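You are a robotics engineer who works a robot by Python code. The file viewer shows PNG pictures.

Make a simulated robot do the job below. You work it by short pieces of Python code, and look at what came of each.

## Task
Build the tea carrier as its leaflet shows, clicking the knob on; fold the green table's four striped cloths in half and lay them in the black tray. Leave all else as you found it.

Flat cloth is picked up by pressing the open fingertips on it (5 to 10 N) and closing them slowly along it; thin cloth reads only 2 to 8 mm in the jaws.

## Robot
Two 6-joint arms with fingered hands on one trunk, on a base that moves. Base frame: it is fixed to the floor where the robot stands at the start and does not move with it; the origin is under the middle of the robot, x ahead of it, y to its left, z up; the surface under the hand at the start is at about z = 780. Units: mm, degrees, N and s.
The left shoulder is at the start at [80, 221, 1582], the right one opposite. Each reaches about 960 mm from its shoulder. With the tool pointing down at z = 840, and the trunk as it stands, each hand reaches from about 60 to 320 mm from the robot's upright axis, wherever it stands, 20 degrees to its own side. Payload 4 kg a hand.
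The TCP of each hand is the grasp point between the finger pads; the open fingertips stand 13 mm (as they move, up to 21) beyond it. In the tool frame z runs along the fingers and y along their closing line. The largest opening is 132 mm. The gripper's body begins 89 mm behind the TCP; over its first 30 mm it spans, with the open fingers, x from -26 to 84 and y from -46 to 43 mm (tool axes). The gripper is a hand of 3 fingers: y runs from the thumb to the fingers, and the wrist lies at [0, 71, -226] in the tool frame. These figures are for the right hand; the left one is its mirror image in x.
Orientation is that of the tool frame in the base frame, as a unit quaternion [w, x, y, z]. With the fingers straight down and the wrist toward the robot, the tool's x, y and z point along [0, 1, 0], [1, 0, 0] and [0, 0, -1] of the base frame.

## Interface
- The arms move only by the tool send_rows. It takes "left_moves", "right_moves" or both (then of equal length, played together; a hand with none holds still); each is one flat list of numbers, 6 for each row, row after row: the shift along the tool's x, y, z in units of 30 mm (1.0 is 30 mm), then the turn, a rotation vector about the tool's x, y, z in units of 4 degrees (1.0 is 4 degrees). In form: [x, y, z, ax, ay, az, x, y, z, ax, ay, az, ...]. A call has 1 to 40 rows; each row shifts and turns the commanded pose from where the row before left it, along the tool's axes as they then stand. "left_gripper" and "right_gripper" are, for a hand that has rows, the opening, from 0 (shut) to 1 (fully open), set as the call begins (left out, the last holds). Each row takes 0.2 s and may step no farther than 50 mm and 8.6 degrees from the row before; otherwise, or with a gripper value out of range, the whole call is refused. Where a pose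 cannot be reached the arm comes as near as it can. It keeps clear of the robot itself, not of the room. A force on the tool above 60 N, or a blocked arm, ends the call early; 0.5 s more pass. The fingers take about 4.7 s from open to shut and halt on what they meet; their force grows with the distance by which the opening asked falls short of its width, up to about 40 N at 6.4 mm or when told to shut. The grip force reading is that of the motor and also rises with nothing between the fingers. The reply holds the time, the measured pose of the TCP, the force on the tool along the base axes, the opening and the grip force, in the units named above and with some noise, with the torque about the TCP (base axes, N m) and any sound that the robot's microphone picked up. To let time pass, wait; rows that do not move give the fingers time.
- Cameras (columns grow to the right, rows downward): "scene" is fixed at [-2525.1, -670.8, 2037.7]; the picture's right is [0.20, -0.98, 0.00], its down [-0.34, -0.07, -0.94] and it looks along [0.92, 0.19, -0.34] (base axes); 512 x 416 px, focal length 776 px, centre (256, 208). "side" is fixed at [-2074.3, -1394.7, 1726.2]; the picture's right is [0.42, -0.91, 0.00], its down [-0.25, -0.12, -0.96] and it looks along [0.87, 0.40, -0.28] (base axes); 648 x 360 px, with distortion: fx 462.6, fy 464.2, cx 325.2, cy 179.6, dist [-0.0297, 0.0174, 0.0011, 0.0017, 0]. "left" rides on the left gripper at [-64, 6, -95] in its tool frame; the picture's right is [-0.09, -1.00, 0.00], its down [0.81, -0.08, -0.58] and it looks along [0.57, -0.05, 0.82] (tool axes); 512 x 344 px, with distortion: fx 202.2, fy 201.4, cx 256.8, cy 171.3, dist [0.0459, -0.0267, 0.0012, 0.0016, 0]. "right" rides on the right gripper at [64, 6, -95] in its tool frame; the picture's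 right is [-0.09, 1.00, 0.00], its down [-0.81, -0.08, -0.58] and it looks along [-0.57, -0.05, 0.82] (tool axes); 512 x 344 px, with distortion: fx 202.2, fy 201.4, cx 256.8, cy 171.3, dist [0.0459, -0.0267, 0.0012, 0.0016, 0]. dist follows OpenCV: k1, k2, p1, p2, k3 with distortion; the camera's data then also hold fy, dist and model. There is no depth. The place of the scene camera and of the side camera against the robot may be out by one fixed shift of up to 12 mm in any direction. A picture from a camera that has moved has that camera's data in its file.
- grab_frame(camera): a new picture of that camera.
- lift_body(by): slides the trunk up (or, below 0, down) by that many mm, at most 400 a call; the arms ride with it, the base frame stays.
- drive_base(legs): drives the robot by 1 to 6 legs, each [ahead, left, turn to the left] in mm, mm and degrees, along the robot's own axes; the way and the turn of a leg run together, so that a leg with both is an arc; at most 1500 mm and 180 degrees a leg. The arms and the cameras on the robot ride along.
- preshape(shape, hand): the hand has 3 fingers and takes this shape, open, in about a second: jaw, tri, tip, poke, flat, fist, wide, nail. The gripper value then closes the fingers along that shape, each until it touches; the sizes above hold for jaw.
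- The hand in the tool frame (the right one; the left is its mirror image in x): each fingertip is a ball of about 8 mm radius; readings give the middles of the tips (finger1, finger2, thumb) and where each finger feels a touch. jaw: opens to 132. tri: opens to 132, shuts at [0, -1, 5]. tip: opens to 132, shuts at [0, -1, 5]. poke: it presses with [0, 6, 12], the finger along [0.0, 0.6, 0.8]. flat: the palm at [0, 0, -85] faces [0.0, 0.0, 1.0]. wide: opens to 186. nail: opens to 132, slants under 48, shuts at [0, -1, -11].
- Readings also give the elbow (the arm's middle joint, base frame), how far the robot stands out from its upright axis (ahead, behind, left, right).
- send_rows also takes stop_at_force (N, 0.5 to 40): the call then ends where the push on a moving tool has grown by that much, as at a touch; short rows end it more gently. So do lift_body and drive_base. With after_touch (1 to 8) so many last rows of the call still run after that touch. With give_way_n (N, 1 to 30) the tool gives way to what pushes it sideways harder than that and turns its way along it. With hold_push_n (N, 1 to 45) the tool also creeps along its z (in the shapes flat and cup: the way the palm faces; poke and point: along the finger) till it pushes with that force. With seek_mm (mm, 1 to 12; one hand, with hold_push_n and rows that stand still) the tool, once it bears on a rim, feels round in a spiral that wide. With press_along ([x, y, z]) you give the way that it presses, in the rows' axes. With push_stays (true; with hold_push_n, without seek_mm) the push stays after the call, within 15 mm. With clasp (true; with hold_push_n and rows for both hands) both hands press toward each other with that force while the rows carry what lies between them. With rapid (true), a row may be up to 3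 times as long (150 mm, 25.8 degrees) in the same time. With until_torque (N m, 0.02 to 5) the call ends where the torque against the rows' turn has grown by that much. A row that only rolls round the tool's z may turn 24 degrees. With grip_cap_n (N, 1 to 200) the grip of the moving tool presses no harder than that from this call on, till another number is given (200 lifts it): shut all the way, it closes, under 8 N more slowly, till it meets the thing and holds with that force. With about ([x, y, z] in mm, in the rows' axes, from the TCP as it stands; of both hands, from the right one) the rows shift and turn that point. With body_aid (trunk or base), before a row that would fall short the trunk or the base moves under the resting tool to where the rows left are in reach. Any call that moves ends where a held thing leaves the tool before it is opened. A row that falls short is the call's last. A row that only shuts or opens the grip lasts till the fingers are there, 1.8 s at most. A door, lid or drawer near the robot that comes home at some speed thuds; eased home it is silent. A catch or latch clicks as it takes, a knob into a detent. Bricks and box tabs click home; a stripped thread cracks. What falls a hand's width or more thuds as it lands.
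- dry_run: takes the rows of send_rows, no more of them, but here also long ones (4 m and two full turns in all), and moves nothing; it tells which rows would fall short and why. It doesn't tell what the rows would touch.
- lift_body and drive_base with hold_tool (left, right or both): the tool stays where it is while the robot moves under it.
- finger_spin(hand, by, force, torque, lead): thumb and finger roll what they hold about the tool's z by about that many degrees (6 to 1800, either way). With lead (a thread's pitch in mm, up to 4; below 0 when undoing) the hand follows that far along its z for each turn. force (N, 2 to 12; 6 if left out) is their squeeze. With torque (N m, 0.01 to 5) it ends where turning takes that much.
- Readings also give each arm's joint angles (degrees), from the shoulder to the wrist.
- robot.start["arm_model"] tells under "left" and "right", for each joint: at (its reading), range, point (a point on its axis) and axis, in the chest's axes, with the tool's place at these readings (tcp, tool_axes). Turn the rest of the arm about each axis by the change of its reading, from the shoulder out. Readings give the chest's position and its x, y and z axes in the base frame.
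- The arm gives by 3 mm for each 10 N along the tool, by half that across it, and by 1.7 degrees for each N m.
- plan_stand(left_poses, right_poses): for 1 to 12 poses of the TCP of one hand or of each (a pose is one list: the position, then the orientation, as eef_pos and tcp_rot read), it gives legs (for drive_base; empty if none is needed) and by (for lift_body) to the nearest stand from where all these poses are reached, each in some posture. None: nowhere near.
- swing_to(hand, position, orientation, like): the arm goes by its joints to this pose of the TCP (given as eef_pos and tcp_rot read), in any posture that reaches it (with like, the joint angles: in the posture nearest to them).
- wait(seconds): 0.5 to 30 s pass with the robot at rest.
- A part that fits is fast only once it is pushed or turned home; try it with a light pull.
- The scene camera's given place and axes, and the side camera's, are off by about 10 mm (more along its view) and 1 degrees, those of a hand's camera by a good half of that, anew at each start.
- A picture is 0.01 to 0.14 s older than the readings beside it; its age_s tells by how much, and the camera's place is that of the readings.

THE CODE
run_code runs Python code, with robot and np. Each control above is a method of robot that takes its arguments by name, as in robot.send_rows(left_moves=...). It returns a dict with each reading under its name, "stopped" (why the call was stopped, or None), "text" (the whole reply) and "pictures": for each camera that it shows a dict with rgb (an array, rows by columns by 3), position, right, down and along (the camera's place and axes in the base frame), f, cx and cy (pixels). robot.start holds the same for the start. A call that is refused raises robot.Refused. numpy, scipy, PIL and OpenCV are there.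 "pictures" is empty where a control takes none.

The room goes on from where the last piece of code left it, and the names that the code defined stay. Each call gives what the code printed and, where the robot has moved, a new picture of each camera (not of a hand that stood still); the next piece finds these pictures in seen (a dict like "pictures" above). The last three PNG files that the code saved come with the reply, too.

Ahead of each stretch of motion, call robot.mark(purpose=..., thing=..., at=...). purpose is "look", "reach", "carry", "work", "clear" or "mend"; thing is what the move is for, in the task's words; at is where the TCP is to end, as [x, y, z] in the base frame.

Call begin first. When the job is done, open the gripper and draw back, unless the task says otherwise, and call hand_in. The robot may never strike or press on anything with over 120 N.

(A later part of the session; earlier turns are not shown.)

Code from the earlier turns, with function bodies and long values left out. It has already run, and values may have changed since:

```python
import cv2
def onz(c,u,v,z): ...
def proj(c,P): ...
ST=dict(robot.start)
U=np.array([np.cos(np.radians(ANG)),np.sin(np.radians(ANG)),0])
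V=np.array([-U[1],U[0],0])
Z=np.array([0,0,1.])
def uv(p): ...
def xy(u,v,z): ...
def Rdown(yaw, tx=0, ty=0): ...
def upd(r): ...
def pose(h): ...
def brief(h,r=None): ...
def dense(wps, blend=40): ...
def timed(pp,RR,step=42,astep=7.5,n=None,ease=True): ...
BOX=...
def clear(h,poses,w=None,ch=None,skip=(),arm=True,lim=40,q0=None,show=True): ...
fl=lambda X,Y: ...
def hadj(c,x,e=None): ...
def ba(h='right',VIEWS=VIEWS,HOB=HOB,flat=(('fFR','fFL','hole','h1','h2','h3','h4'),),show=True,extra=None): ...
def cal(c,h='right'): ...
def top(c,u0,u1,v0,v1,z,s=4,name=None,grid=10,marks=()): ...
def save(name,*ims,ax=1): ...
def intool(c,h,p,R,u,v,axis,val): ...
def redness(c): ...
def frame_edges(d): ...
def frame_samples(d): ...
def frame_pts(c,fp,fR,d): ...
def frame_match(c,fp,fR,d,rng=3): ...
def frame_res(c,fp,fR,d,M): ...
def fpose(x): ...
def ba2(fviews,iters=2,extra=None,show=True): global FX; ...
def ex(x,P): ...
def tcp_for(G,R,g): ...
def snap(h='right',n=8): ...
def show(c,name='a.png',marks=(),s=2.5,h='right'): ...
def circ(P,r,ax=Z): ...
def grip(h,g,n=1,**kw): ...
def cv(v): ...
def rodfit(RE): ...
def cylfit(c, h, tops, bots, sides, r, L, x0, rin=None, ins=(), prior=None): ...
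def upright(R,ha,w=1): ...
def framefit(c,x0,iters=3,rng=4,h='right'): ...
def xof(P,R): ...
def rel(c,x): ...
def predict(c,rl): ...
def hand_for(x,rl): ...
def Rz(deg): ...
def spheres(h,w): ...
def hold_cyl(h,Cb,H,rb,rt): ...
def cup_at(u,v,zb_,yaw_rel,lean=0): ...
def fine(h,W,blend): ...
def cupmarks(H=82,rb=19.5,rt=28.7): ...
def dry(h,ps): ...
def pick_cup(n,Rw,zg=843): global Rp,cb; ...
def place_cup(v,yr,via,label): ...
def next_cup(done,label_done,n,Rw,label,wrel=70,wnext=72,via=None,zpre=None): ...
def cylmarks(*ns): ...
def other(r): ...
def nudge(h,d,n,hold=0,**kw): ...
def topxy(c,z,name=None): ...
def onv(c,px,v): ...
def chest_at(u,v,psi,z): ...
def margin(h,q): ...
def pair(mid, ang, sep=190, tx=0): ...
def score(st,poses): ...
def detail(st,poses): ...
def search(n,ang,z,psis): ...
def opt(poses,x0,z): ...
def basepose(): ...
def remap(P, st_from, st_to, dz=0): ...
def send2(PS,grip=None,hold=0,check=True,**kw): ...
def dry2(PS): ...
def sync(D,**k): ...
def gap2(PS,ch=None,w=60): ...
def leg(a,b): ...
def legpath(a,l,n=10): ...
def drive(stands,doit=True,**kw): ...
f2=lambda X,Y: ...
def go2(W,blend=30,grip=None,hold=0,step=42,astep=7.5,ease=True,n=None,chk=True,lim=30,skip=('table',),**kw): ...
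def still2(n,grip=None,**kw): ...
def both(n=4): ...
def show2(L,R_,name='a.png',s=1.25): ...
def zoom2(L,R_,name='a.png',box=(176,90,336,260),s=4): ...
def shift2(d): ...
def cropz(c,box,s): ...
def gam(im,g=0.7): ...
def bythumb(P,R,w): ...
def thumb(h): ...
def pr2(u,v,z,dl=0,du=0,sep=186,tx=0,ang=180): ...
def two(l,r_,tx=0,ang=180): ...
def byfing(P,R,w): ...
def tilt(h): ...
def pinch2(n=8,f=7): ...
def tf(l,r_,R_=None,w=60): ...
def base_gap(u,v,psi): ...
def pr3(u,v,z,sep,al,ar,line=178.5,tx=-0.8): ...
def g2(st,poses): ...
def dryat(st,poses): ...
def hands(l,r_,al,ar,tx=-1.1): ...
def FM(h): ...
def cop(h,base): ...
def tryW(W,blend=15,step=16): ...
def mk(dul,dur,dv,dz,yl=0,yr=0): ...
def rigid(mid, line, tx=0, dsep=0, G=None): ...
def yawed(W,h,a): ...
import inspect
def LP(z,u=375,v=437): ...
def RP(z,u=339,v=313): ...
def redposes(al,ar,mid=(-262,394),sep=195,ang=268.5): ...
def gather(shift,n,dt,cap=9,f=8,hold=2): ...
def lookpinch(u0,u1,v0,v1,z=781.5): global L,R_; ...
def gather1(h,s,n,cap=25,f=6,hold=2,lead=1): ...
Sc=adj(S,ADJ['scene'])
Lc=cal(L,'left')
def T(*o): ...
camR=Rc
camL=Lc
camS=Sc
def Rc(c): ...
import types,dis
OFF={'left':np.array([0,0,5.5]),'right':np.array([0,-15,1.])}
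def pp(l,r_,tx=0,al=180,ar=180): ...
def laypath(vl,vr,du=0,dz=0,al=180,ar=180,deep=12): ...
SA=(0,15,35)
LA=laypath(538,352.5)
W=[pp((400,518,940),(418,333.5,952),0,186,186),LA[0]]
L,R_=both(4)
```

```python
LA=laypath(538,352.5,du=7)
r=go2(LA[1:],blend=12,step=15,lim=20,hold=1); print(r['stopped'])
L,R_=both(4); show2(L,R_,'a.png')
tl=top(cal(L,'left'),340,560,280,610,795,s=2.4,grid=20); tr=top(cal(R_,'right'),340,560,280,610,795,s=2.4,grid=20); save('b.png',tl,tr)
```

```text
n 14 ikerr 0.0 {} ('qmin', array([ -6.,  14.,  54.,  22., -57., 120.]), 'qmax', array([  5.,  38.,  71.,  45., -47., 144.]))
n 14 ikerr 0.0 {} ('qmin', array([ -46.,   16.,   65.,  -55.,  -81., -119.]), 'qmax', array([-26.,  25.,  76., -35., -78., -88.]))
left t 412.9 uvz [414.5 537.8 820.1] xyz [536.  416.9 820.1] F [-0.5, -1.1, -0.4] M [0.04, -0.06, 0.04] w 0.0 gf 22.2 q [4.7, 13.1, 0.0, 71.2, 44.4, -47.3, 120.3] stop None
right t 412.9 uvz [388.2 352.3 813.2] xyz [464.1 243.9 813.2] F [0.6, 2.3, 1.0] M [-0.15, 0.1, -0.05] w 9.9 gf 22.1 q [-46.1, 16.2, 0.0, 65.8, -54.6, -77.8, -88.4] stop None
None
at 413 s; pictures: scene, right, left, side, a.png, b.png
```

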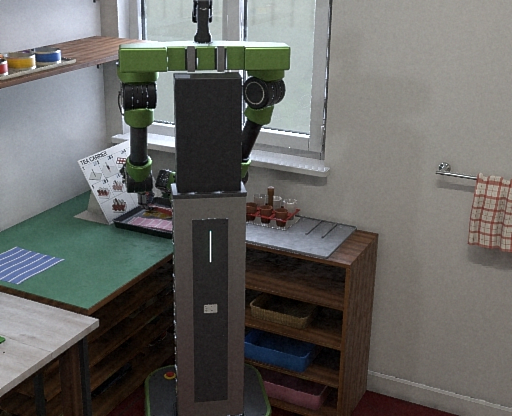

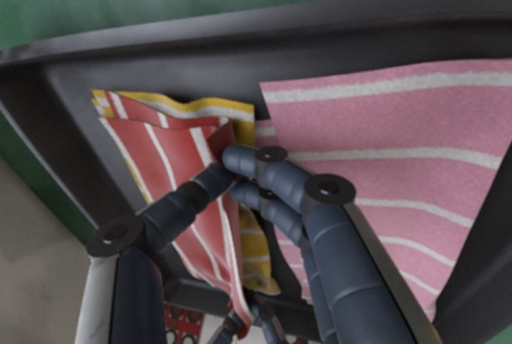

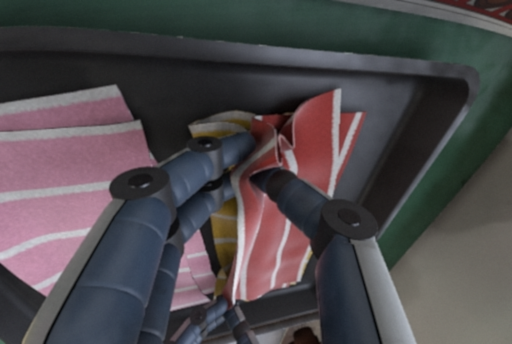

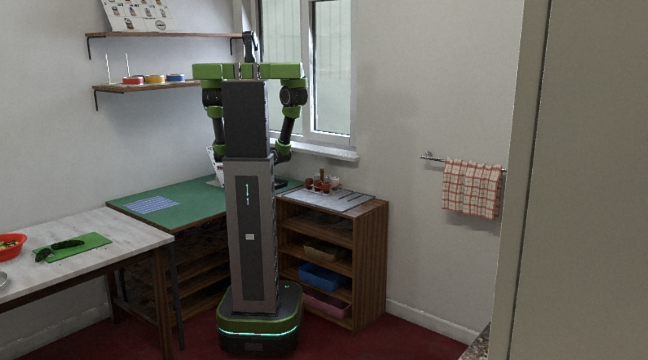

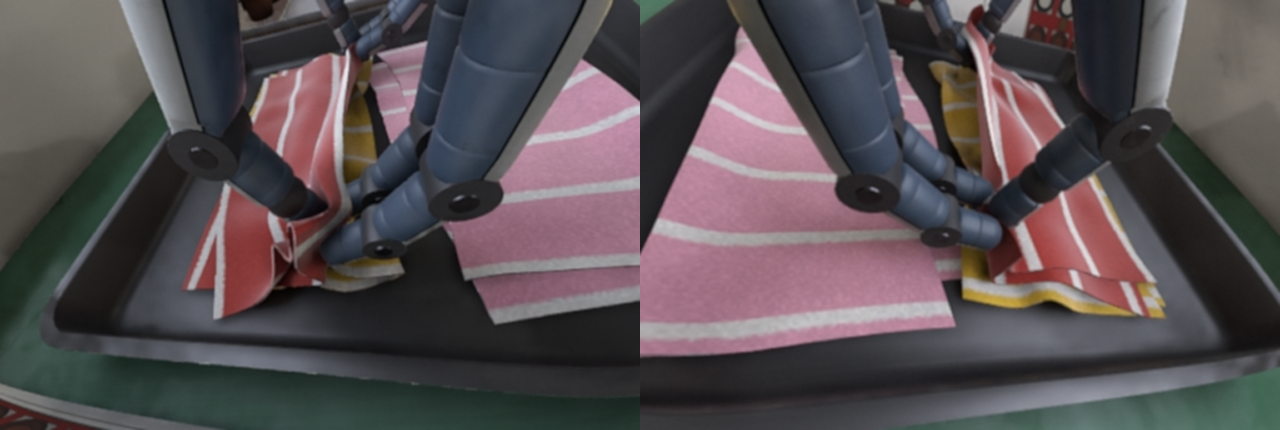

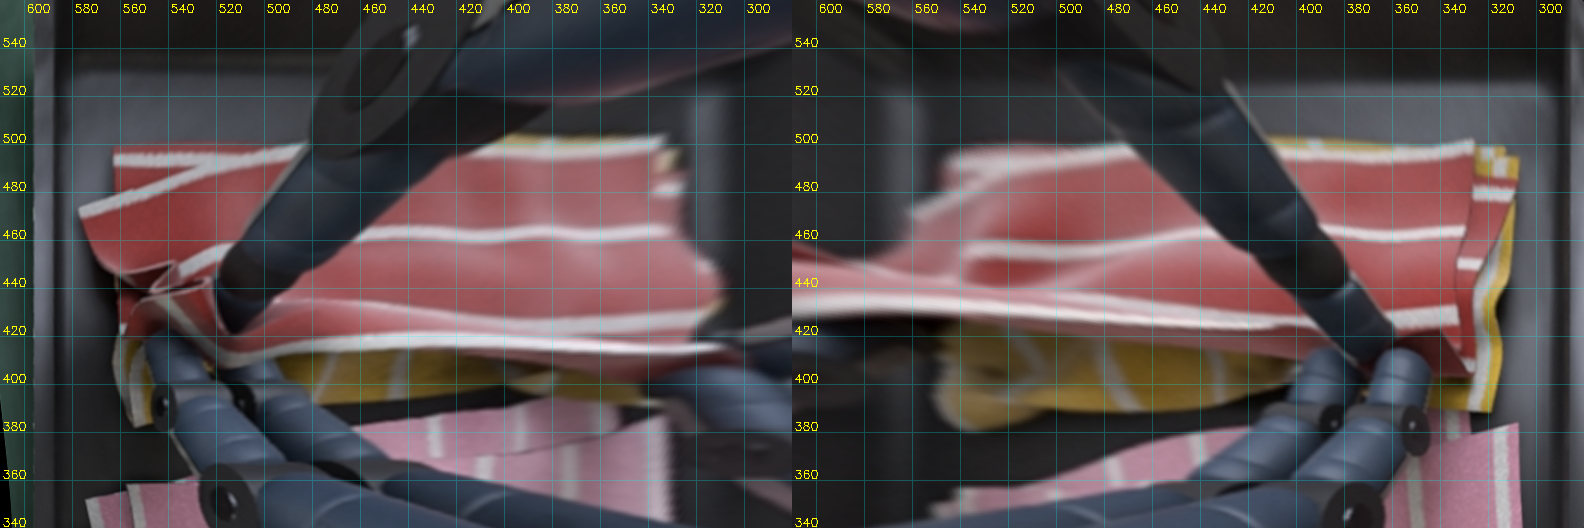

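```python
S={h:pose(h) for h in('left','right')}
du={'left':-17,'right':-11}
r=send2({h:[(S[h][0]+du[h]*t*U,S[h][1]) for t in(0.4,0.8,1.0)] for h in S})
S={h:pose(h) for h in('left','right')}
robot.mark(purpose='clear',thing='red striped cloth',at=[float(x) for x in S['right'][0]-25*U+6*Z])
du={'left':-40,'right':-24}; dz={'left':2,'right':4}
r=send2({h:[(S[h][0]+du[h]*t*U+dz[h]*t*Z,S[h][1]) for t in(0,0.05,0.15,0.3,0.48,0.66,0.84,1.0)] for h in S},grip=32/132); print(r['stopped'])
L,R_=both(4); show2(L,R_,'a.png')
tl=top(cal(L,'left'),320,540,280,610,795,s=2.4,grid=20); tr=top(cal(R_,'right'),320,540,280,610,795,s=2.4,grid=20); save('b.png',tl,tr)
```

```text
left t 413.8 uvz [398.  537.7 820. ] xyz [519.9 420.9 820. ] F [0.2, -1.3, 0.0] M [0.07, 0.05, 0.03] w 0.0 gf 22.0 q [6.0, 11.0, 0.0, 74.1, 44.7, -48.8, 119.7] stop None
right t 413.8 uvz [378.3 352.1 812.8] xyz [454.4 246.2 812.8] F [0.8, 1.7, 0.6] M [-0.07, 0.12, -0.04] w 9.9 gf 21.0 q [-47.3, 15.9, 0.0, 66.1, -54.6, -78.8, -87.8] stop None
left t 416.6 uvz [357.4 538.1 822.5] xyz [480.8 431.5 822.5] F [0.2, -1.2, -0.1] M [0.21, 0.0, 0.08] w 32.6 gf 0.1 q [9.8, 6.1, 0.0, 80.6, 45.7, -52.6, 117.8] stop None
right t 416.6 uvz [353.8 352.  816.4] xyz [430.7 252.2 816.4] F [0.6, 0.9, 0.9] M [-0.11, 0.17, -0.07] w 32.6 gf 0.1 q [-50.2, 15.3, 0.0, 67.5, -54.3, -81.7, -86.7] stop None
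None
at 417 s; pictures: scene, right, left, side, a.png, b.png
```

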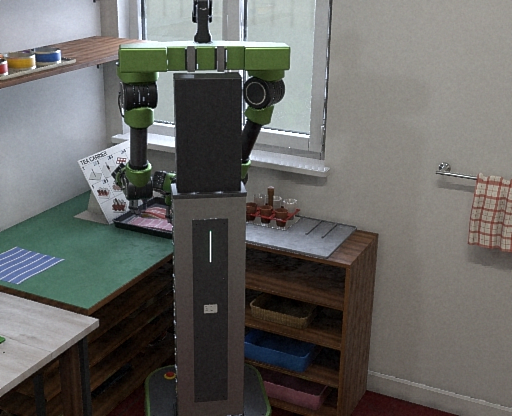

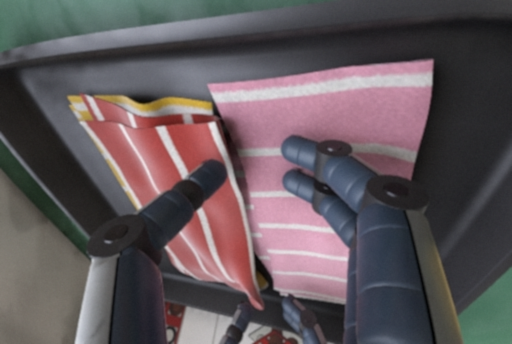

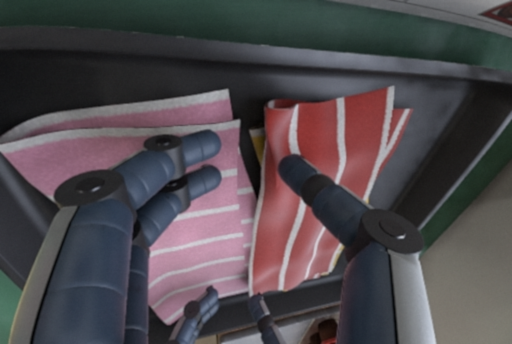

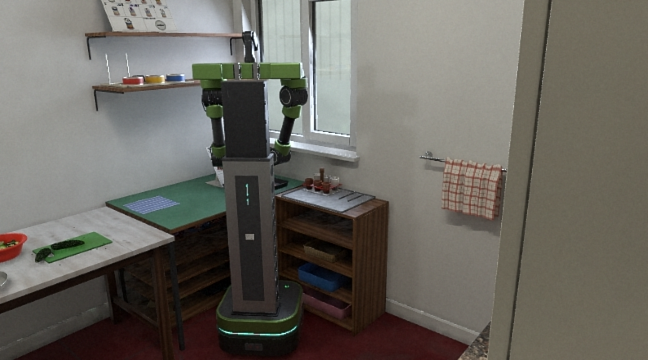

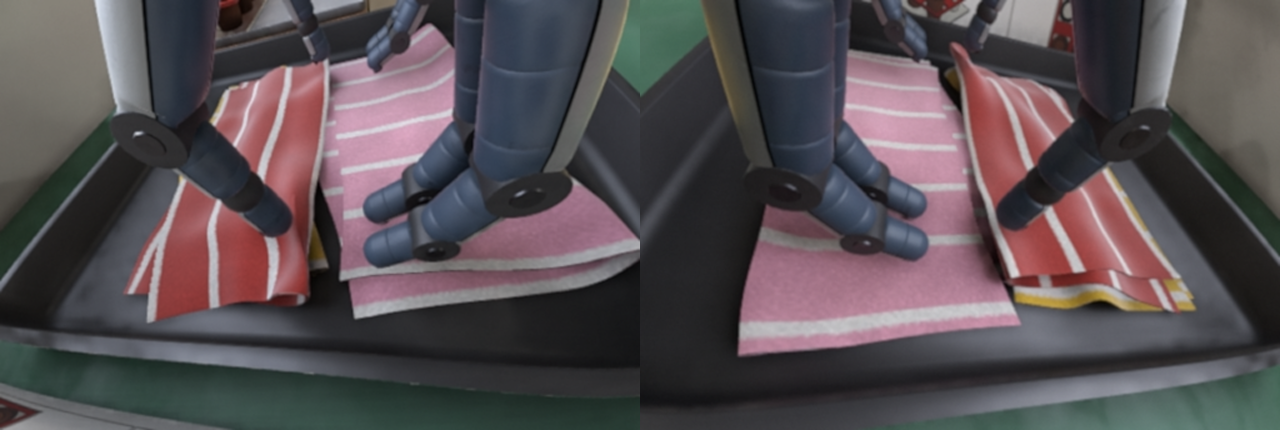

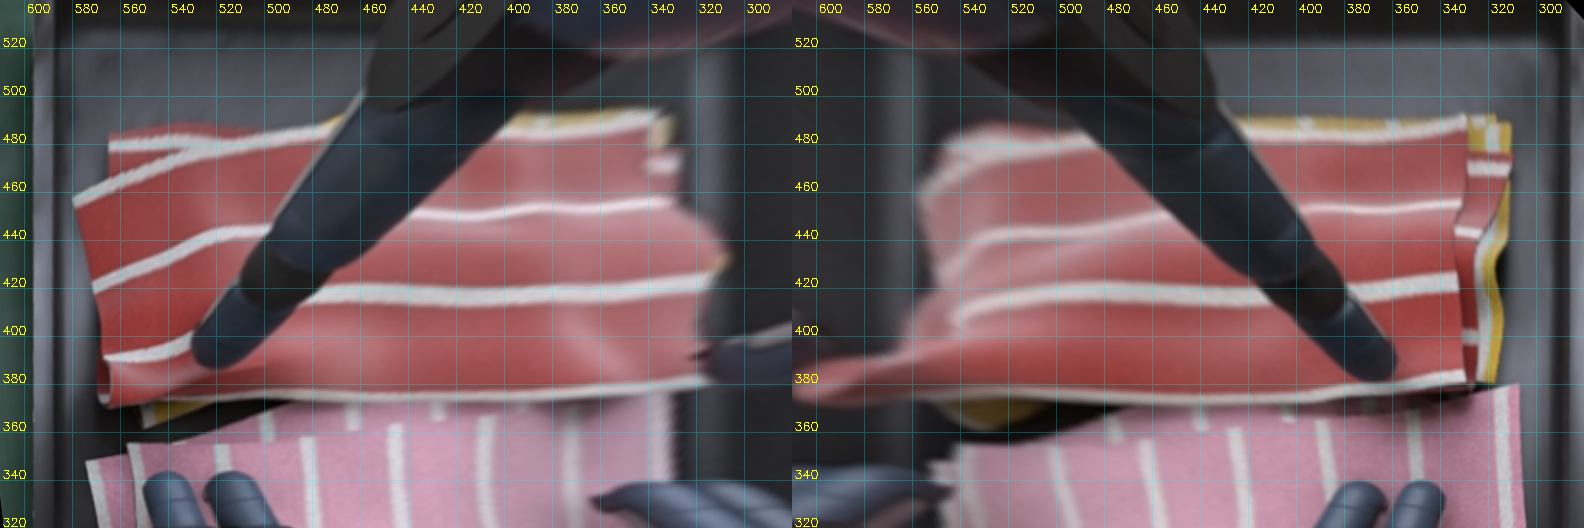

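```python
S=shift2(20*Z-6*U)
W=[S,hands((345,535,897),(340,352,897),180,180,3)]
print(tryW(W,blend=12))
r=go2(W,blend=12,step=24,lim=20,chk=False)
L,R_=both(4); show2(L,R_,'a.png')
tl=top(cal(L,'left'),200,560,270,620,795,s=1.8,grid=20); tr=top(cal(R_,'right'),200,560,270,620,795,s=1.8,grid=20); save('b.png',tl,tr)
save('c.png',cropz(L,(230,50,430,180),4)[::-1,::-1],cropz(R_,(50,60,250,190),4)[::-1,::-1])
```

```text
(49, 'ok')
left t 418.1 uvz [344.9 535.1 897.4] xyz [467.9 431.7 897.4] F [0.3, -0.1, -0.3] M [0.02, 0.04, 0.0] w 32.6 gf 0.0 q [7.0, 8.5, 0.0, 93.5, 29.1, -69.8, 135.8] stop None
right t 418.1 uvz [339.5 352.1 897.4] xyz [416.9 255.9 897.4] F [0.2, 1.1, 0.7] M [-0.17, 0.07, -0.04] w 32.6 gf 0.0 q [-47.2, 14.5, 0.0, 85.4, -42.7, -92.0, -102.3] stop None
at 418 s; pictures: scene, right, left, side, a.png, b.png, c.png
```

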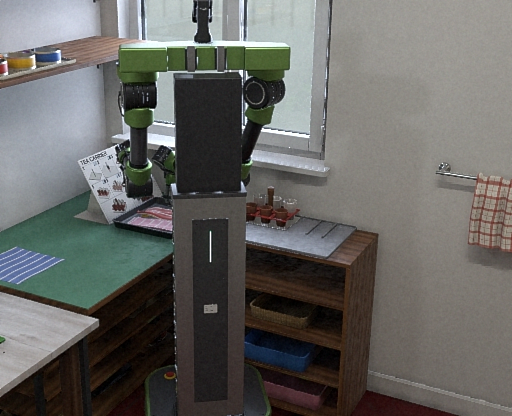

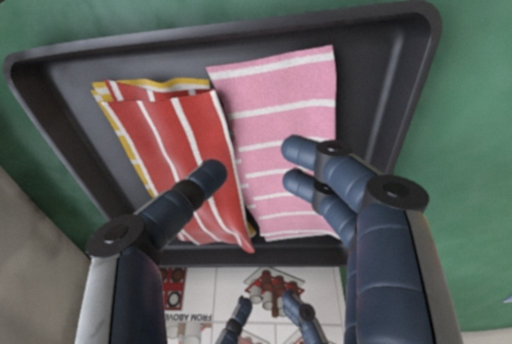

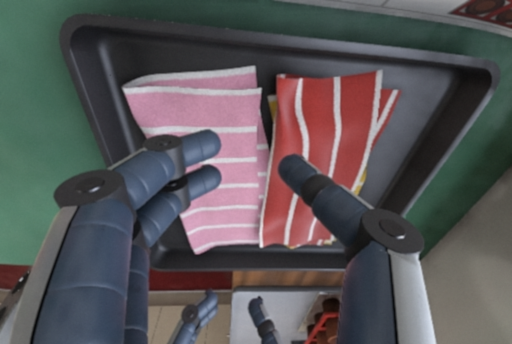

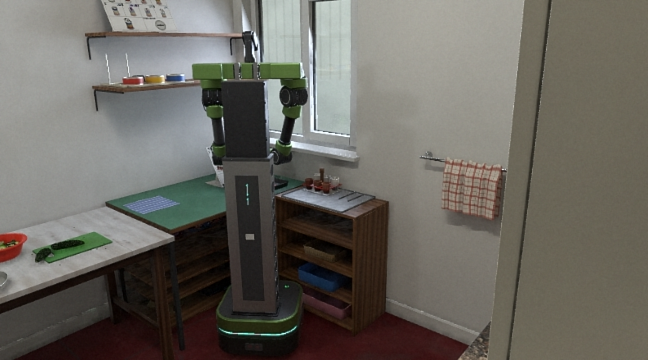

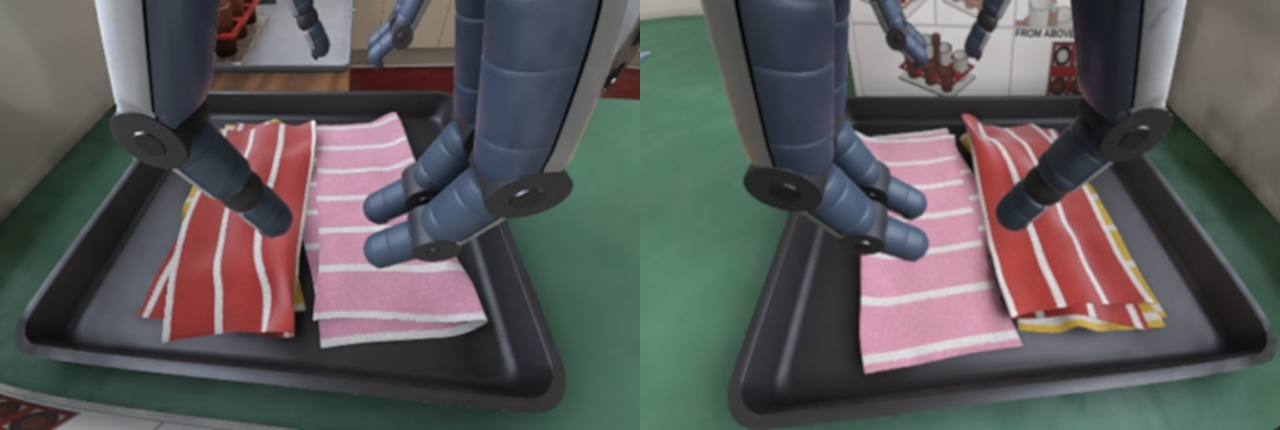

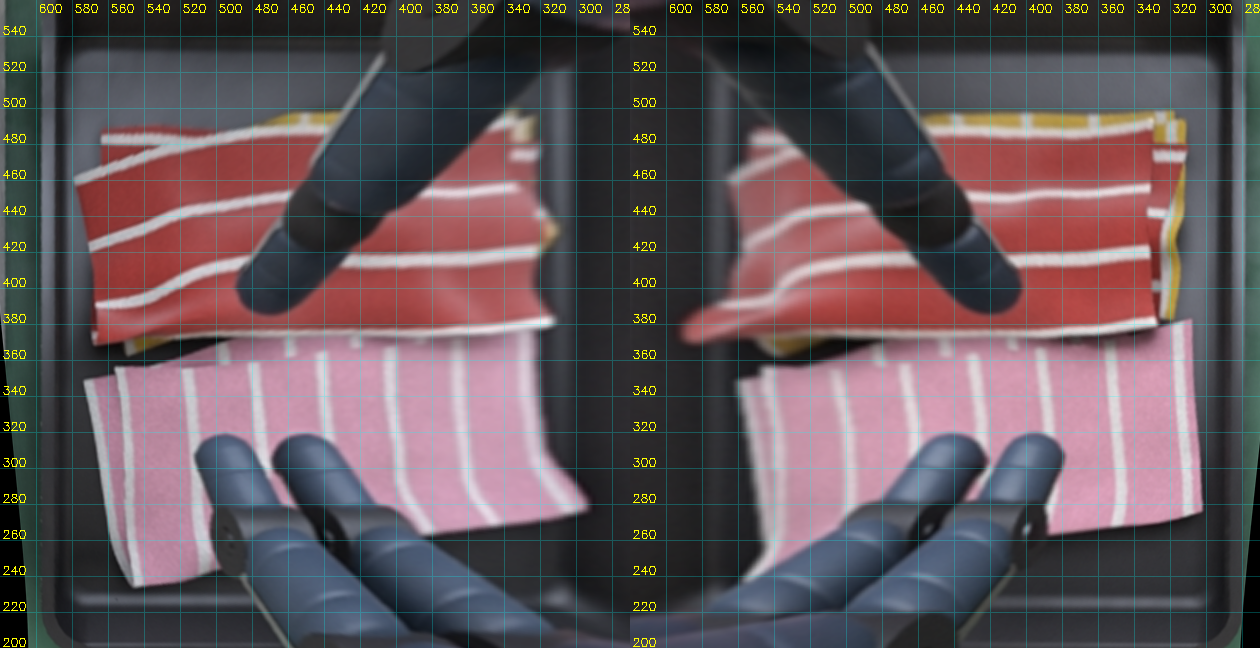

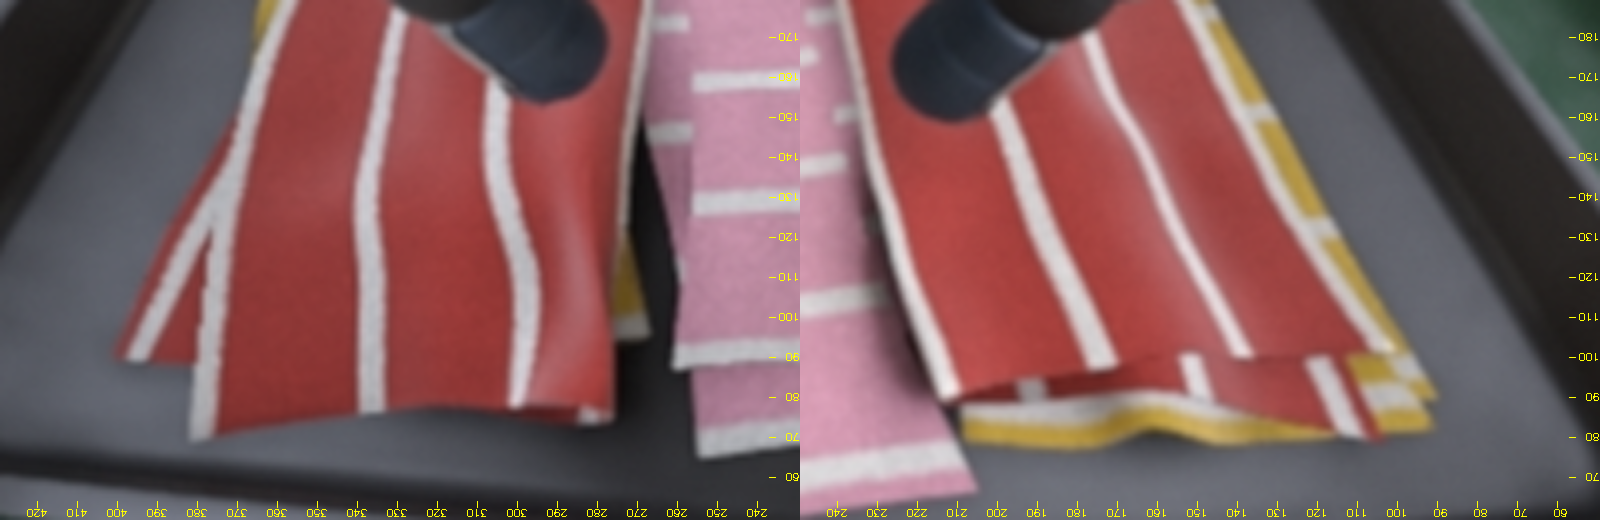

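```python
st=(*basepose(),1452)
for al,txl in((190,-20),(195,-22),(195,-16),(186,-18)):
    RL=Rdown(al,txl); RR=Rdown(180,18)
    M_=[{'left':bythumb(xy(u,v,792),RL,32.6),'right':byfing(xy(470,405,802),RR,32.6)} for u,v in((451,572),(474,569))]
    print(al,txl,round(score(st,M_),1),g2(st,M_),dryat(st,M_)); clear('left',[m['left'] for m in M_],lim=25,skip=('table',))
save('b.png',top(cal(L,'left'),360,510,500,600,787,s=6,grid=10))
for a_,b_ in(((381.5,69.5),None),):
    pass
print('top-left corner',[uv(onz(cal(L,'left'),381.5,69.5,z)) for z in(785,790,795)])
```

```text
190 -20 -5.7 63 left hand would fall short: row 1, 2 (row 1: the arm is stretched; short by 4.0 mm and 1.0 degrees; the last pose is in reach with the trunk moved by -150.0 mm; with body
n 2 ikerr 16.5 {'leaf2': (-4, 'cam', 0), 'leaf3': (22, 'tPIP', 0), 'rimL': (5, 't', 0), 'rimF': (23, 'tPIP', 1)} ('qmin', array([ -4.,  50.,  12.,  11., -43., 150.]), 'qmax', array([ -2.,  50.,  12.,  11., -41., 151.]))
195 -22 -10.4 64 left hand would fall short: row 1, 2 (row 1: the arm is stretched; short by 7.0 mm and 2.0 degrees; the last pose is in reach with the trunk moved by -50.0 mm; with body_
n 2 ikerr 21.3 {'leaf2': (-4, 'cam', 0), 'leaf3': (18, 'tPIP', 0), 'rimL': (4, 't', 0), 'rimF': (22, 'tPIP', 1)} ('qmin', array([ -4.,  50.,  12.,   7., -43., 157.]), 'qmax', array([ -2.,  50.,  12.,   8., -42., 159.]))
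195 -16 -7.0 52 left hand would fall short: row 2 (row 2: the arm is stretched; short by 9.0 mm and 0.0 degrees; the last pose is in reach with the trunk moved by -150.0 mm; with body_ai
n 2 ikerr 6.7 {'leaf2': (-2, 'cam', 0), 'leaf3': (19, 'tPIP', 0), 'rimL': (5, 't', 0)} ('qmin', array([ -3.,  42.,  12.,  10., -46., 156.]), 'qmax', array([ -2.,  50.,  27.,  11., -38., 156.]))
186 -18 -1.4 63 left hand would fall short: row 2 (row 2: the arm is stretched; short by 21.0 mm and 0.0 degrees; the last pose is in reach with the trunk moved by -150.0 mm; with body_a
n 2 ikerr 12.2 {'leaf2': (-3, 'cam', 0), 'rimL': (2, 'ftip', 0)} ('qmin', array([ -3.,  49.,  12.,  14., -43., 143.]), 'qmax', array([ -2.,  50.,  12.,  15., -41., 145.]))
top-left corner [array([467.7, 578.3, 785. ]), array([464.6, 578.8, 790. ]), array([461.4, 579.3, 795. ])]
at 418 s; pictures: scene, side, b.png
```

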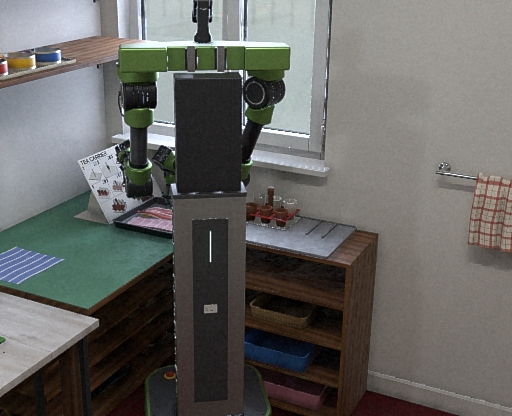

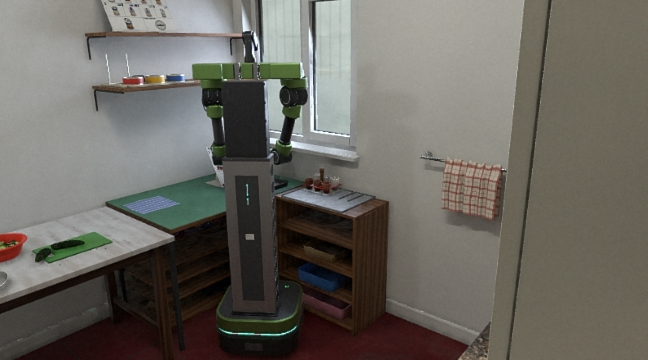

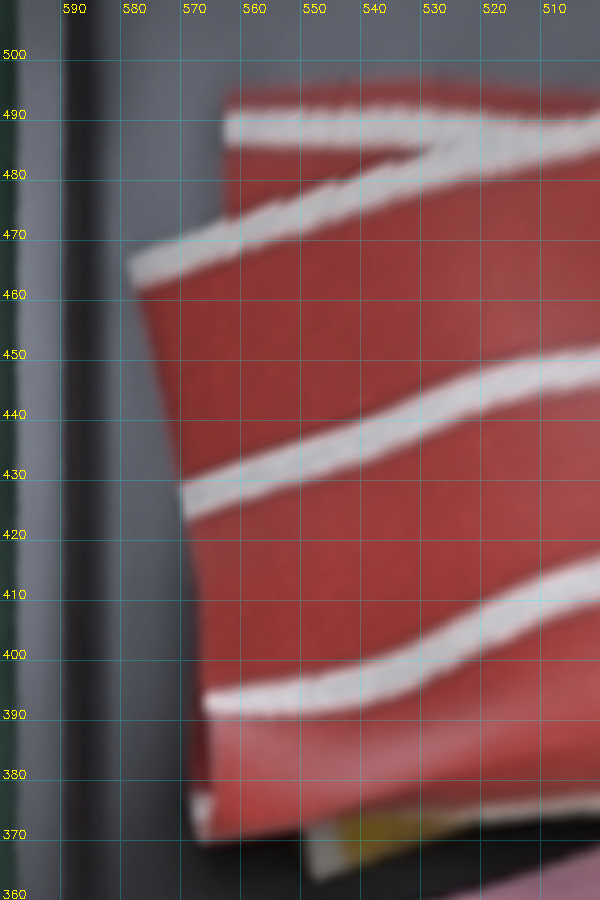

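```python
for al,txl,ty in((186,-18,15),(186,-18,-15),(180,-16,-18),(175,-16,-18),(180,-16,18),(175,-16,18),(170,-16,22),(170,-16,-22)):
    RL=Rdown(al,txl,ty); RR=Rdown(180,18)
    if (RL[:,2]@V)<0: continue
    M_=[{'left':bythumb(xy(u,v,792),RL,32.6),'right':byfing(xy(470,385,802),RR,32.6)} for u,v in((457,570),(480,567))]
    tips=[uv(M_[0]['left'][0]+RL@np.array([x,24,5])) for x in(-12,12)]
    print(al,txl,ty,round(score(st,M_),1),g2(st,M_),dryat(st,M_)[:90],tips); clear('left',[m['left'] for m in M_],lim=25,skip=('table',))
```

```text
186 -18 -15 -2.4 23 ok [array([410.3, 577. , 809.1]), array([410.8, 553.7, 803.2])]
n 2 ikerr 2.0 {'rimL': (5, 'ftip', 0), 'rimF': (19, 'tPIP', 1)} ('qmin', array([ -9.,  38.,  12.,  -5., -46., 153.]), 'qmax', array([ -7.,  49.,  34.,  -3., -35., 155.]))
180 -16 -18 15.4 11 ok [array([410.9, 581.7, 808.1]), array([408.8, 558.9, 801. ])]
n 2 ikerr 0.0 {'leaf3': (25, 'ftip', 0), 'rimL': (0, 'ftip', 0), 'rimF': (21, 'tPIP', 1)} ('qmin', array([ -9.,  32.,  31.,  -3., -46., 144.]), 'qmax', array([ -7.,  39.,  42.,  -1., -41., 146.]))
175 -16 -18 18.5 13 ok [array([412. , 585.7, 808.1]), array([408. , 563.1, 801. ])]
n 2 ikerr 0.0 {'leaf3': (21, 'ftip', 0), 'rimL': (-4, 'ftip', 0), 'rimF': (23, 'tPIP', 1)} ('qmin', array([ -8.,  31.,  34.,   1., -47., 137.]), 'qmax', array([ -7.,  37.,  44.,   2., -42., 139.]))
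170 -16 -22 24.3 2 left hand would fall short: row 1, 2 (row 1: the arm would meet the other arm; short by 17 [array([413.8, 589.3, 808.9]), array([407.5, 567.8, 800.2])]
n 2 ikerr 0.0 {'leaf3': (17, 'ftip', 0), 'rimL': (-8, 'ftip', 0), 'rimF': (24, 'tPIP', 1)} ('qmin', array([ -9.,  28.,  40.,   1., -46., 130.]), 'qmax', array([ -7.,  33.,  48.,   2., -42., 132.]))
at 418 s; pictures: scene, side
```

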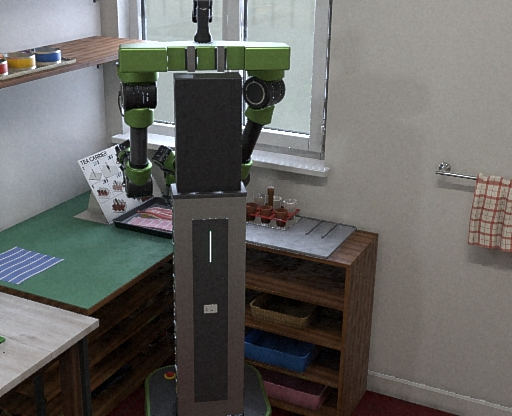

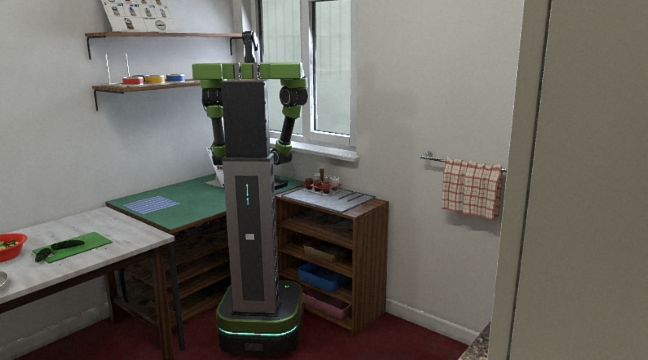

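```python
RL=Rdown(180,4,-12); RR=Rdown(180,18)
def PK(u,v,z): return (xy(u,v,z)-RL@np.array([0,6,12.]),RL)   # z: where the finger's end is
M_=[{'left':PK(u,v,785),'right':byfing(xy(468,385,799),RR,32.6)} for u,v in((457,570),(481,567))]
print(round(score(st,M_),1),g2(st,M_),dryat(st,M_)[:90]); clear('left',[m['left'] for m in M_],w=0,lim=30,skip=('table',)); clear('right',[m['right'] for m in M_],lim=30,skip=('table',))
assert dryat(st,M_)=='ok'
robot.mark(purpose='mend',thing='red striped cloth: even up the top layer',at=[float(x) for x in M_[1]['left'][0]])
r=upd(robot.preshape(shape='poke',hand='left')); print(ST['left_fingertips'],ST['left_shape'])
W=[{'left':PK(440,560,835),'right':byfing(xy(450,380,850),RR,32.6)},{'left':PK(457,570,796),'right':byfing(xy(468,385,811),RR,32.6)}]
print(tryW(W,blend=20))
r=go2(W,blend=20,step=24,chk=False,hold=2)
FB={h:FM(h) for h in('left','right')}
P,R=pose('left'); print([uv(P+R@np.array(t)) for t in ST['left_fingertips']])
L,R_=both(4); show2(L,R_,'a.png')
save('b.png',top(cal(L,'left'),360,510,500,600,787,s=6,grid=10))
```

```text
23.3 22 ok
n 2 ikerr 0.0 {'leaf2': (26, 'cam', 0), 'leaf3': (26, 'ftip', 0), 'rimL': (1, 'ftip', 0), 'rimF': (26, 't', 1)} ('qmin', array([ -5.,  26.,  43.,  24., -35., 129.]), 'qmax', array([ -3.,  31.,  50.,  24., -32., 129.]))
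n 2 ikerr 0.0 {'rimF': (25, 'ttip', 0)} ('qmin', array([-37.,  29.,  44., -62., -66., -84.]), 'qmax', array([-37.,  29.,  44., -62., -66., -84.]))
[[-12.2, 13.2, -19.9], [11.7, 12.5, -21.6], [0.3, 24.0, -12.7]] poke
(18, 'ok')
left t 422.6 uvz [462.6 566.9 807.7] xyz [589.8 433.  807.7] F [0.1, 0.1, 0.3] M [-0.01, 0.03, 0.03] w 0.0 gf 0.1 q [-2.8, 24.0, 0.0, 55.5, 22.9, -37.9, 130.5] stop None
right t 422.6 uvz [489.2 384.2 822.9] xyz [569.8 249.5 822.9] F [-0.2, 1.1, 1.2] M [-0.15, 0.11, -0.06] w 32.6 gf 0.0 q [-37.4, 26.8, 0.0, 49.8, -60.5, -68.4, -87.3] stop None
[array([445.8, 573.6, 832.8]), array([445.9, 550. , 827.5]), array([435.3, 563.2, 823.7])]
at 423 s; pictures: scene, right, left, side, a.png, b.png
```

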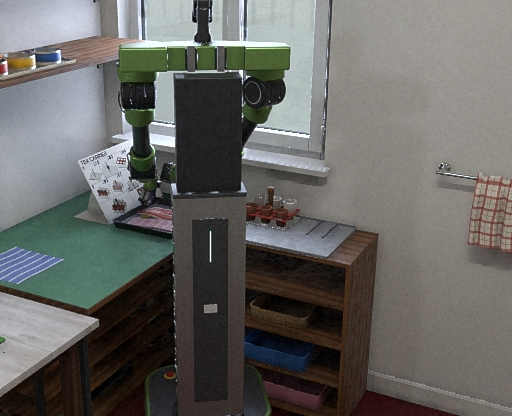

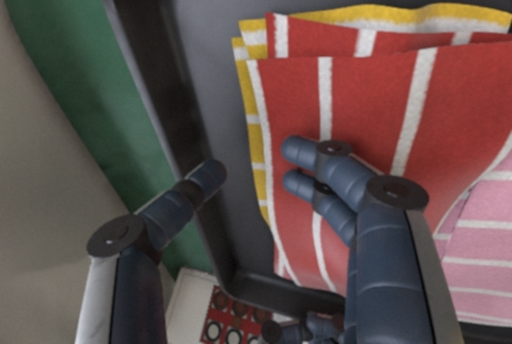

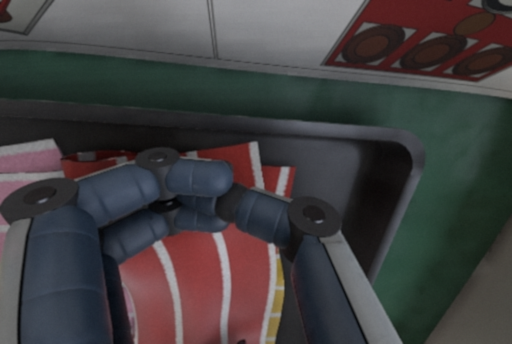

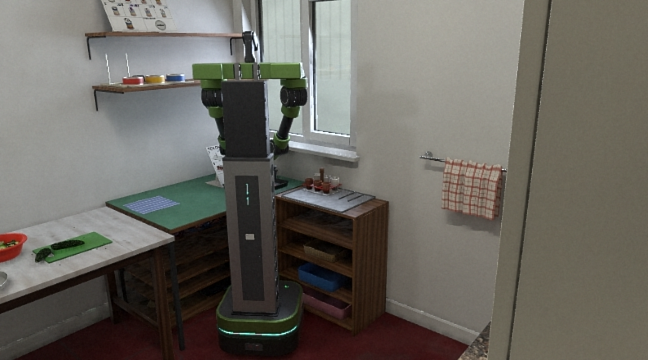

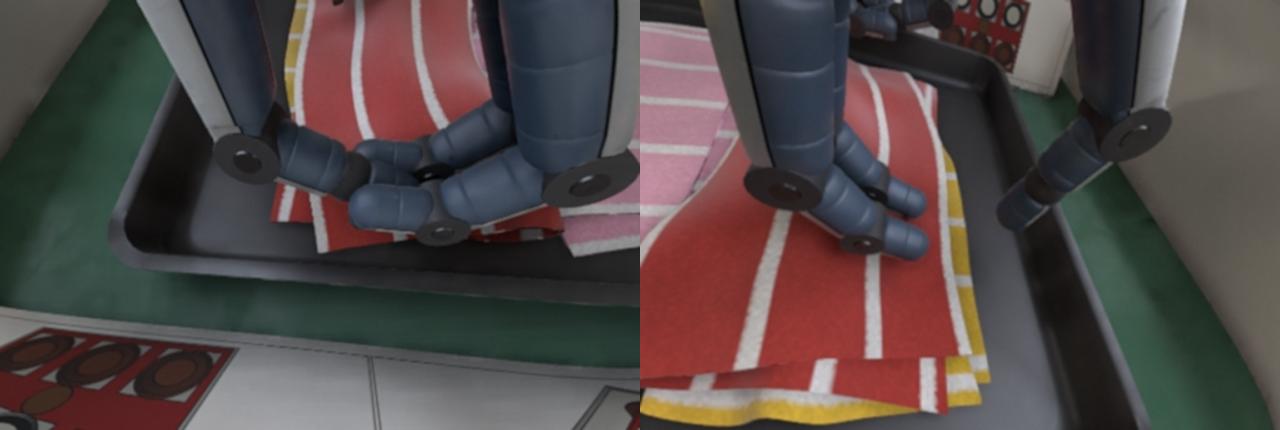

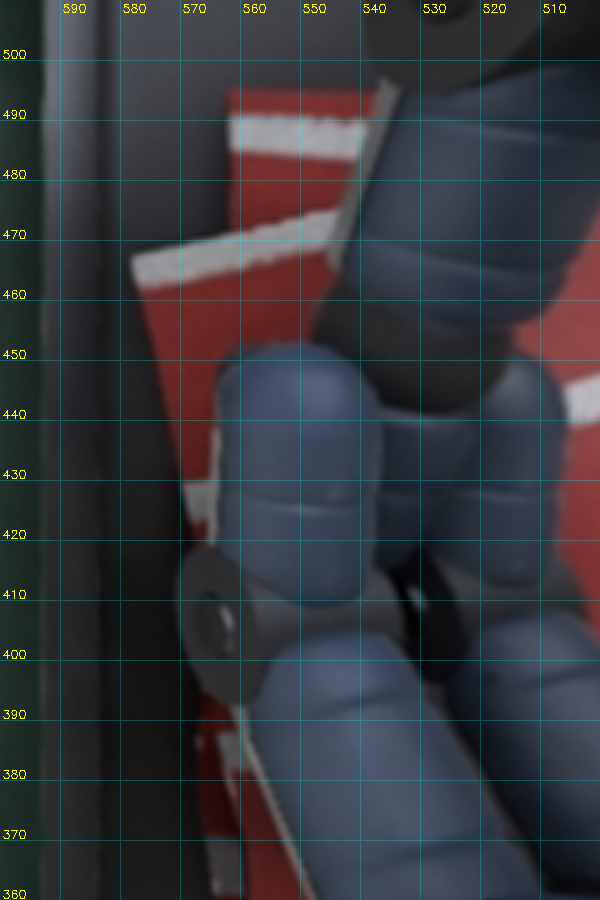

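```python
print('\n'.join(l for l in r['text'].split('\n') if l.startswith('left')))
r=upd(robot.send_rows(left_moves=[0.]*6*3,left_gripper=1.0,grip_cap_n=200)); brief('left'); print(ST['left_fingertips'],ST['left_shape'],r['stopped'])
L=snap('left',3); save('a.png',cv2.resize(L['rgb'],None,fx=1.5,fy=1.5)[::-1,::-1])
```

```text
left_eef_pos: [589.8, 433.0, 807.7]
left_tcp_rot: [0.104, -0.61, 0.785, 0.036]
left_contact_force: [0.1, 0.1, 0.3]
left_mean force: [0.12, -0.03, 0.05]
left_moment: [-0.01, 0.03, 0.03]
left_grip_width: 0.0
left_gripper_force: 0.1
left_shape: poke
left_fingertips: [[-12.0, 15.0, -24.3], [12.2, 15.2, -24.0], [0.0, 26.1, -18.3]]
left_joint angles: [-2.8, 24.0, 0.0, 55.5, 22.9, -37.9, 130.5]
left_elbow: [179.0, 306.0, 1125.0]
left joints allow a turn about the tool's z of: [70.0, -20.0]
left t 423.9 uvz [462.4 566.8 807.7] xyz [589.6 433.  807.7] F [-0.2, -0.1, 0.2] M [0.01, -0.02, 0.03] w 0.0 gf 0.0 q [-2.8, 23.9, 0.0, 55.6, 22.9, -37.9, 130.5] stop None
[[-12.0, 15.0, -24.3], [11.6, 14.8, -25.2], [0.0, 26.1, -18.3]] poke None
at 424 s; pictures: scene, side, a.png
```

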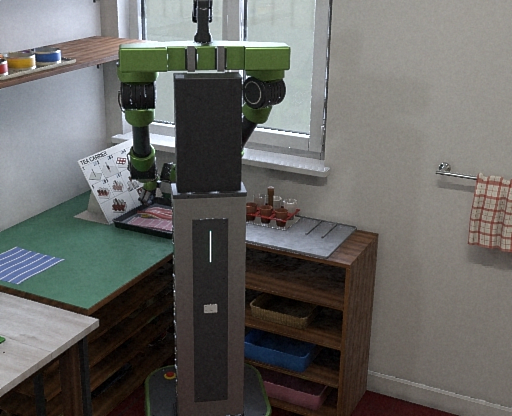

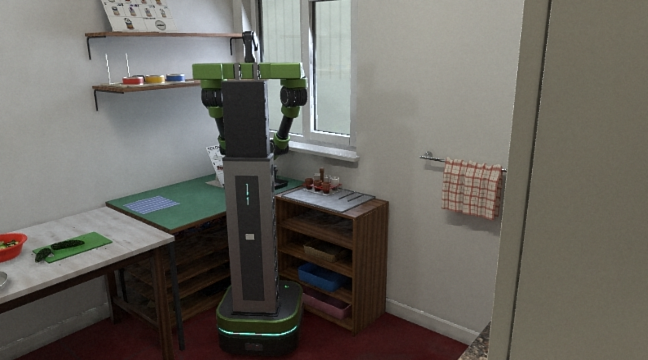

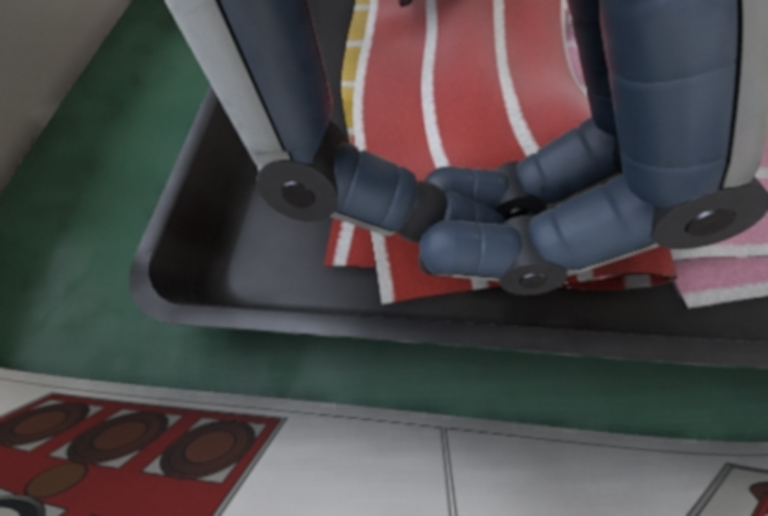

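```python
for al,txl,ty in((182,-15,-12),(185,-15,-10),(185,-15,-14),(180,-17,-14)):
    RL=Rdown(al,txl,ty)
    M_=[{'left':bythumb(xy(u,v,792),RL,132),'right':byfing(xy(468,385,799),RR,32.6)} for u,v in((457,570),(481,567))]
    tips=[uv(M_[0]['left'][0]+RL@np.array([x,74,5])) for x in(-12,12)]
    print(al,txl,ty,round(score(st,M_),1),gap2({h:[m[h] for m in M_] for h in('left','right')},w=132),dryat(st,M_)[:90],tips,uv(M_[0]['left'][0])); clear('left',[m['left'] for m in M_],w=132,lim=30,skip=('table',))
print(BOX['leaf'],BOX['leaf2'],BOX['leaf3'],BOX['rimL'])
```

```text
182 -15 -12 27.9 31 ok [array([313.6, 576.9, 831.9]), array([313.2, 553.4, 827.1])] [386.1 566.7 815.1]
n 2 ikerr 0.0 {'leaf3': (30, 'ftip', 0), 'rimL': (12, 'ttip', 0)} ('qmin', array([ -5.,  23.,  54.,   4., -57., 142.]), 'qmax', array([ -3.,  27.,  60.,   5., -55., 144.]))
185 -15 -10 24.2 34 ok [array([313.3, 569.5, 831.5]), array([314.3, 545.8, 827.5])] [386.4 563.1 815.1]
n 2 ikerr 0.0 {'rimL': (12, 'ttip', 0)} ('qmin', array([ -4.,  24.,  53.,   4., -57., 146.]), 'qmax', array([ -3.,  28.,  59.,   5., -55., 148.]))
185 -15 -14 23.0 21 ok [array([313.6, 569.4, 832.3]), array([314.1, 546.1, 826.7])] [386.4 562.9 815. ]
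n 2 ikerr 0.0 {'rimL': (12, 'ttip', 0)} ('qmin', array([ -6.,  23.,  55.,   0., -56., 147.]), 'qmax', array([ -4.,  27.,  61.,   1., -54., 149.]))
180 -17 -14 29.2 27 ok [array([315.6, 581.9, 837.3]), array([313.9, 558.6, 831.7])] [386.9 569.  817.5]
n 2 ikerr 0.0 {'leaf3': (25, 'ftip', 0), 'rimL': (12, 'ttip', 0)} ('qmin', array([ -5.,  24.,  53.,   2., -58., 141.]), 'qmax', array([ -4.,  28.,  60.,   3., -55., 142.]))
([233, 690, 900], [640, 790, 1045]) ([233, 650, 850], [640, 790, 900]) ([233, 615, 779], [640, 790, 850]) ((207, 590, 780), (557, 600, 812))
at 424 s; pictures: scene, side
```

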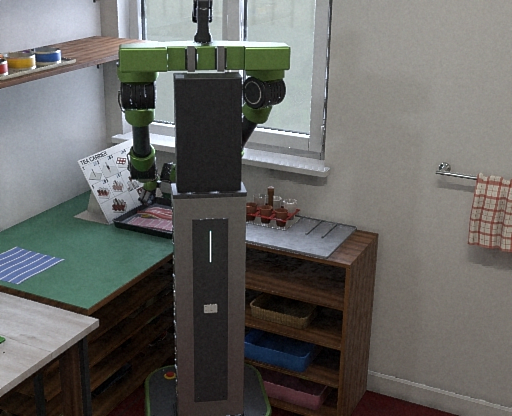

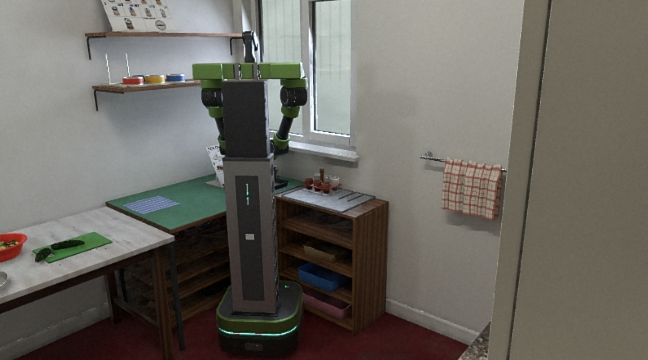

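```python
RL=Rdown(182,-15,-12)
def LT(u,v,z): return bythumb(xy(u,v,z),RL,132)
P,R=pose('left')
PS={'left':timed(*dense([(P,R),(P+25*Z-8*U,R),LT(457,569,824)],15),step=22,astep=6,ease=True)}
clear('left',PS['left'],w=0,lim=30,skip=('table',))
r=send2(PS)
r=upd(robot.preshape(shape='jaw',hand='left')); print(ST['left_fingertips'],ST['left_shape'],ST['left_grip_width'])
P,R=pose('left'); Q=LT(457,570,802)
r=send2({'left':[(P+(Q[0]-P)*t,RL) for t in(0.3,0.7,1.0)]},hold=2); FB['left']=FM('left')
P,R=pose('left'); print([uv(P+R@np.array(t)) for t in ST['left_fingertips']])
L=snap('left',3); save('a.png',cv2.resize(L['rgb'],None,fx=1.5,fy=1.5)[::-1,::-1])
save('b.png',top(cal(L,'left'),360,510,500,600,787,s=6,grid=10))
```

```text
n 6 ikerr 0.0 {'leaf3': (27, 'ftip', 0), 'rimL': (2, 'ftip', 0)} ('qmin', array([ -3.,  22.,  58.,   5., -63., 131.]), 'qmax', array([ -2.,  24.,  67.,  22., -40., 143.]))
left t 425.7 uvz [386.7 566.  847.7] xyz [516.1 451.1 847.7] F [0.6, 0.1, 0.7] M [-0.05, 0.1, 0.04] w 0.0 gf 0.0 q [-2.9, 21.7, 0.0, 68.6, 5.1, -63.4, 142.8] stop None
[[-12.4, 72.7, 5.2], [11.9, 75.9, 4.9], [-0.8, -75.0, 4.8]] jaw 131.9
left t 427.8 uvz [385.9 566.3 824.7] xyz [515.4 451.6 824.7] F [0.3, 0.0, 0.9] M [-0.05, 0.07, 0.04] w 131.2 gf 0.0 q [-2.8, 22.3, 0.0, 63.9, 5.3, -59.4, 142.3] stop None
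[array([314.6, 577.1, 841.1]), array([313.1, 552.9, 836.5]), array([457. , 569.9, 801.1])]
at 428 s; pictures: scene, left, side, a.png, b.png
```

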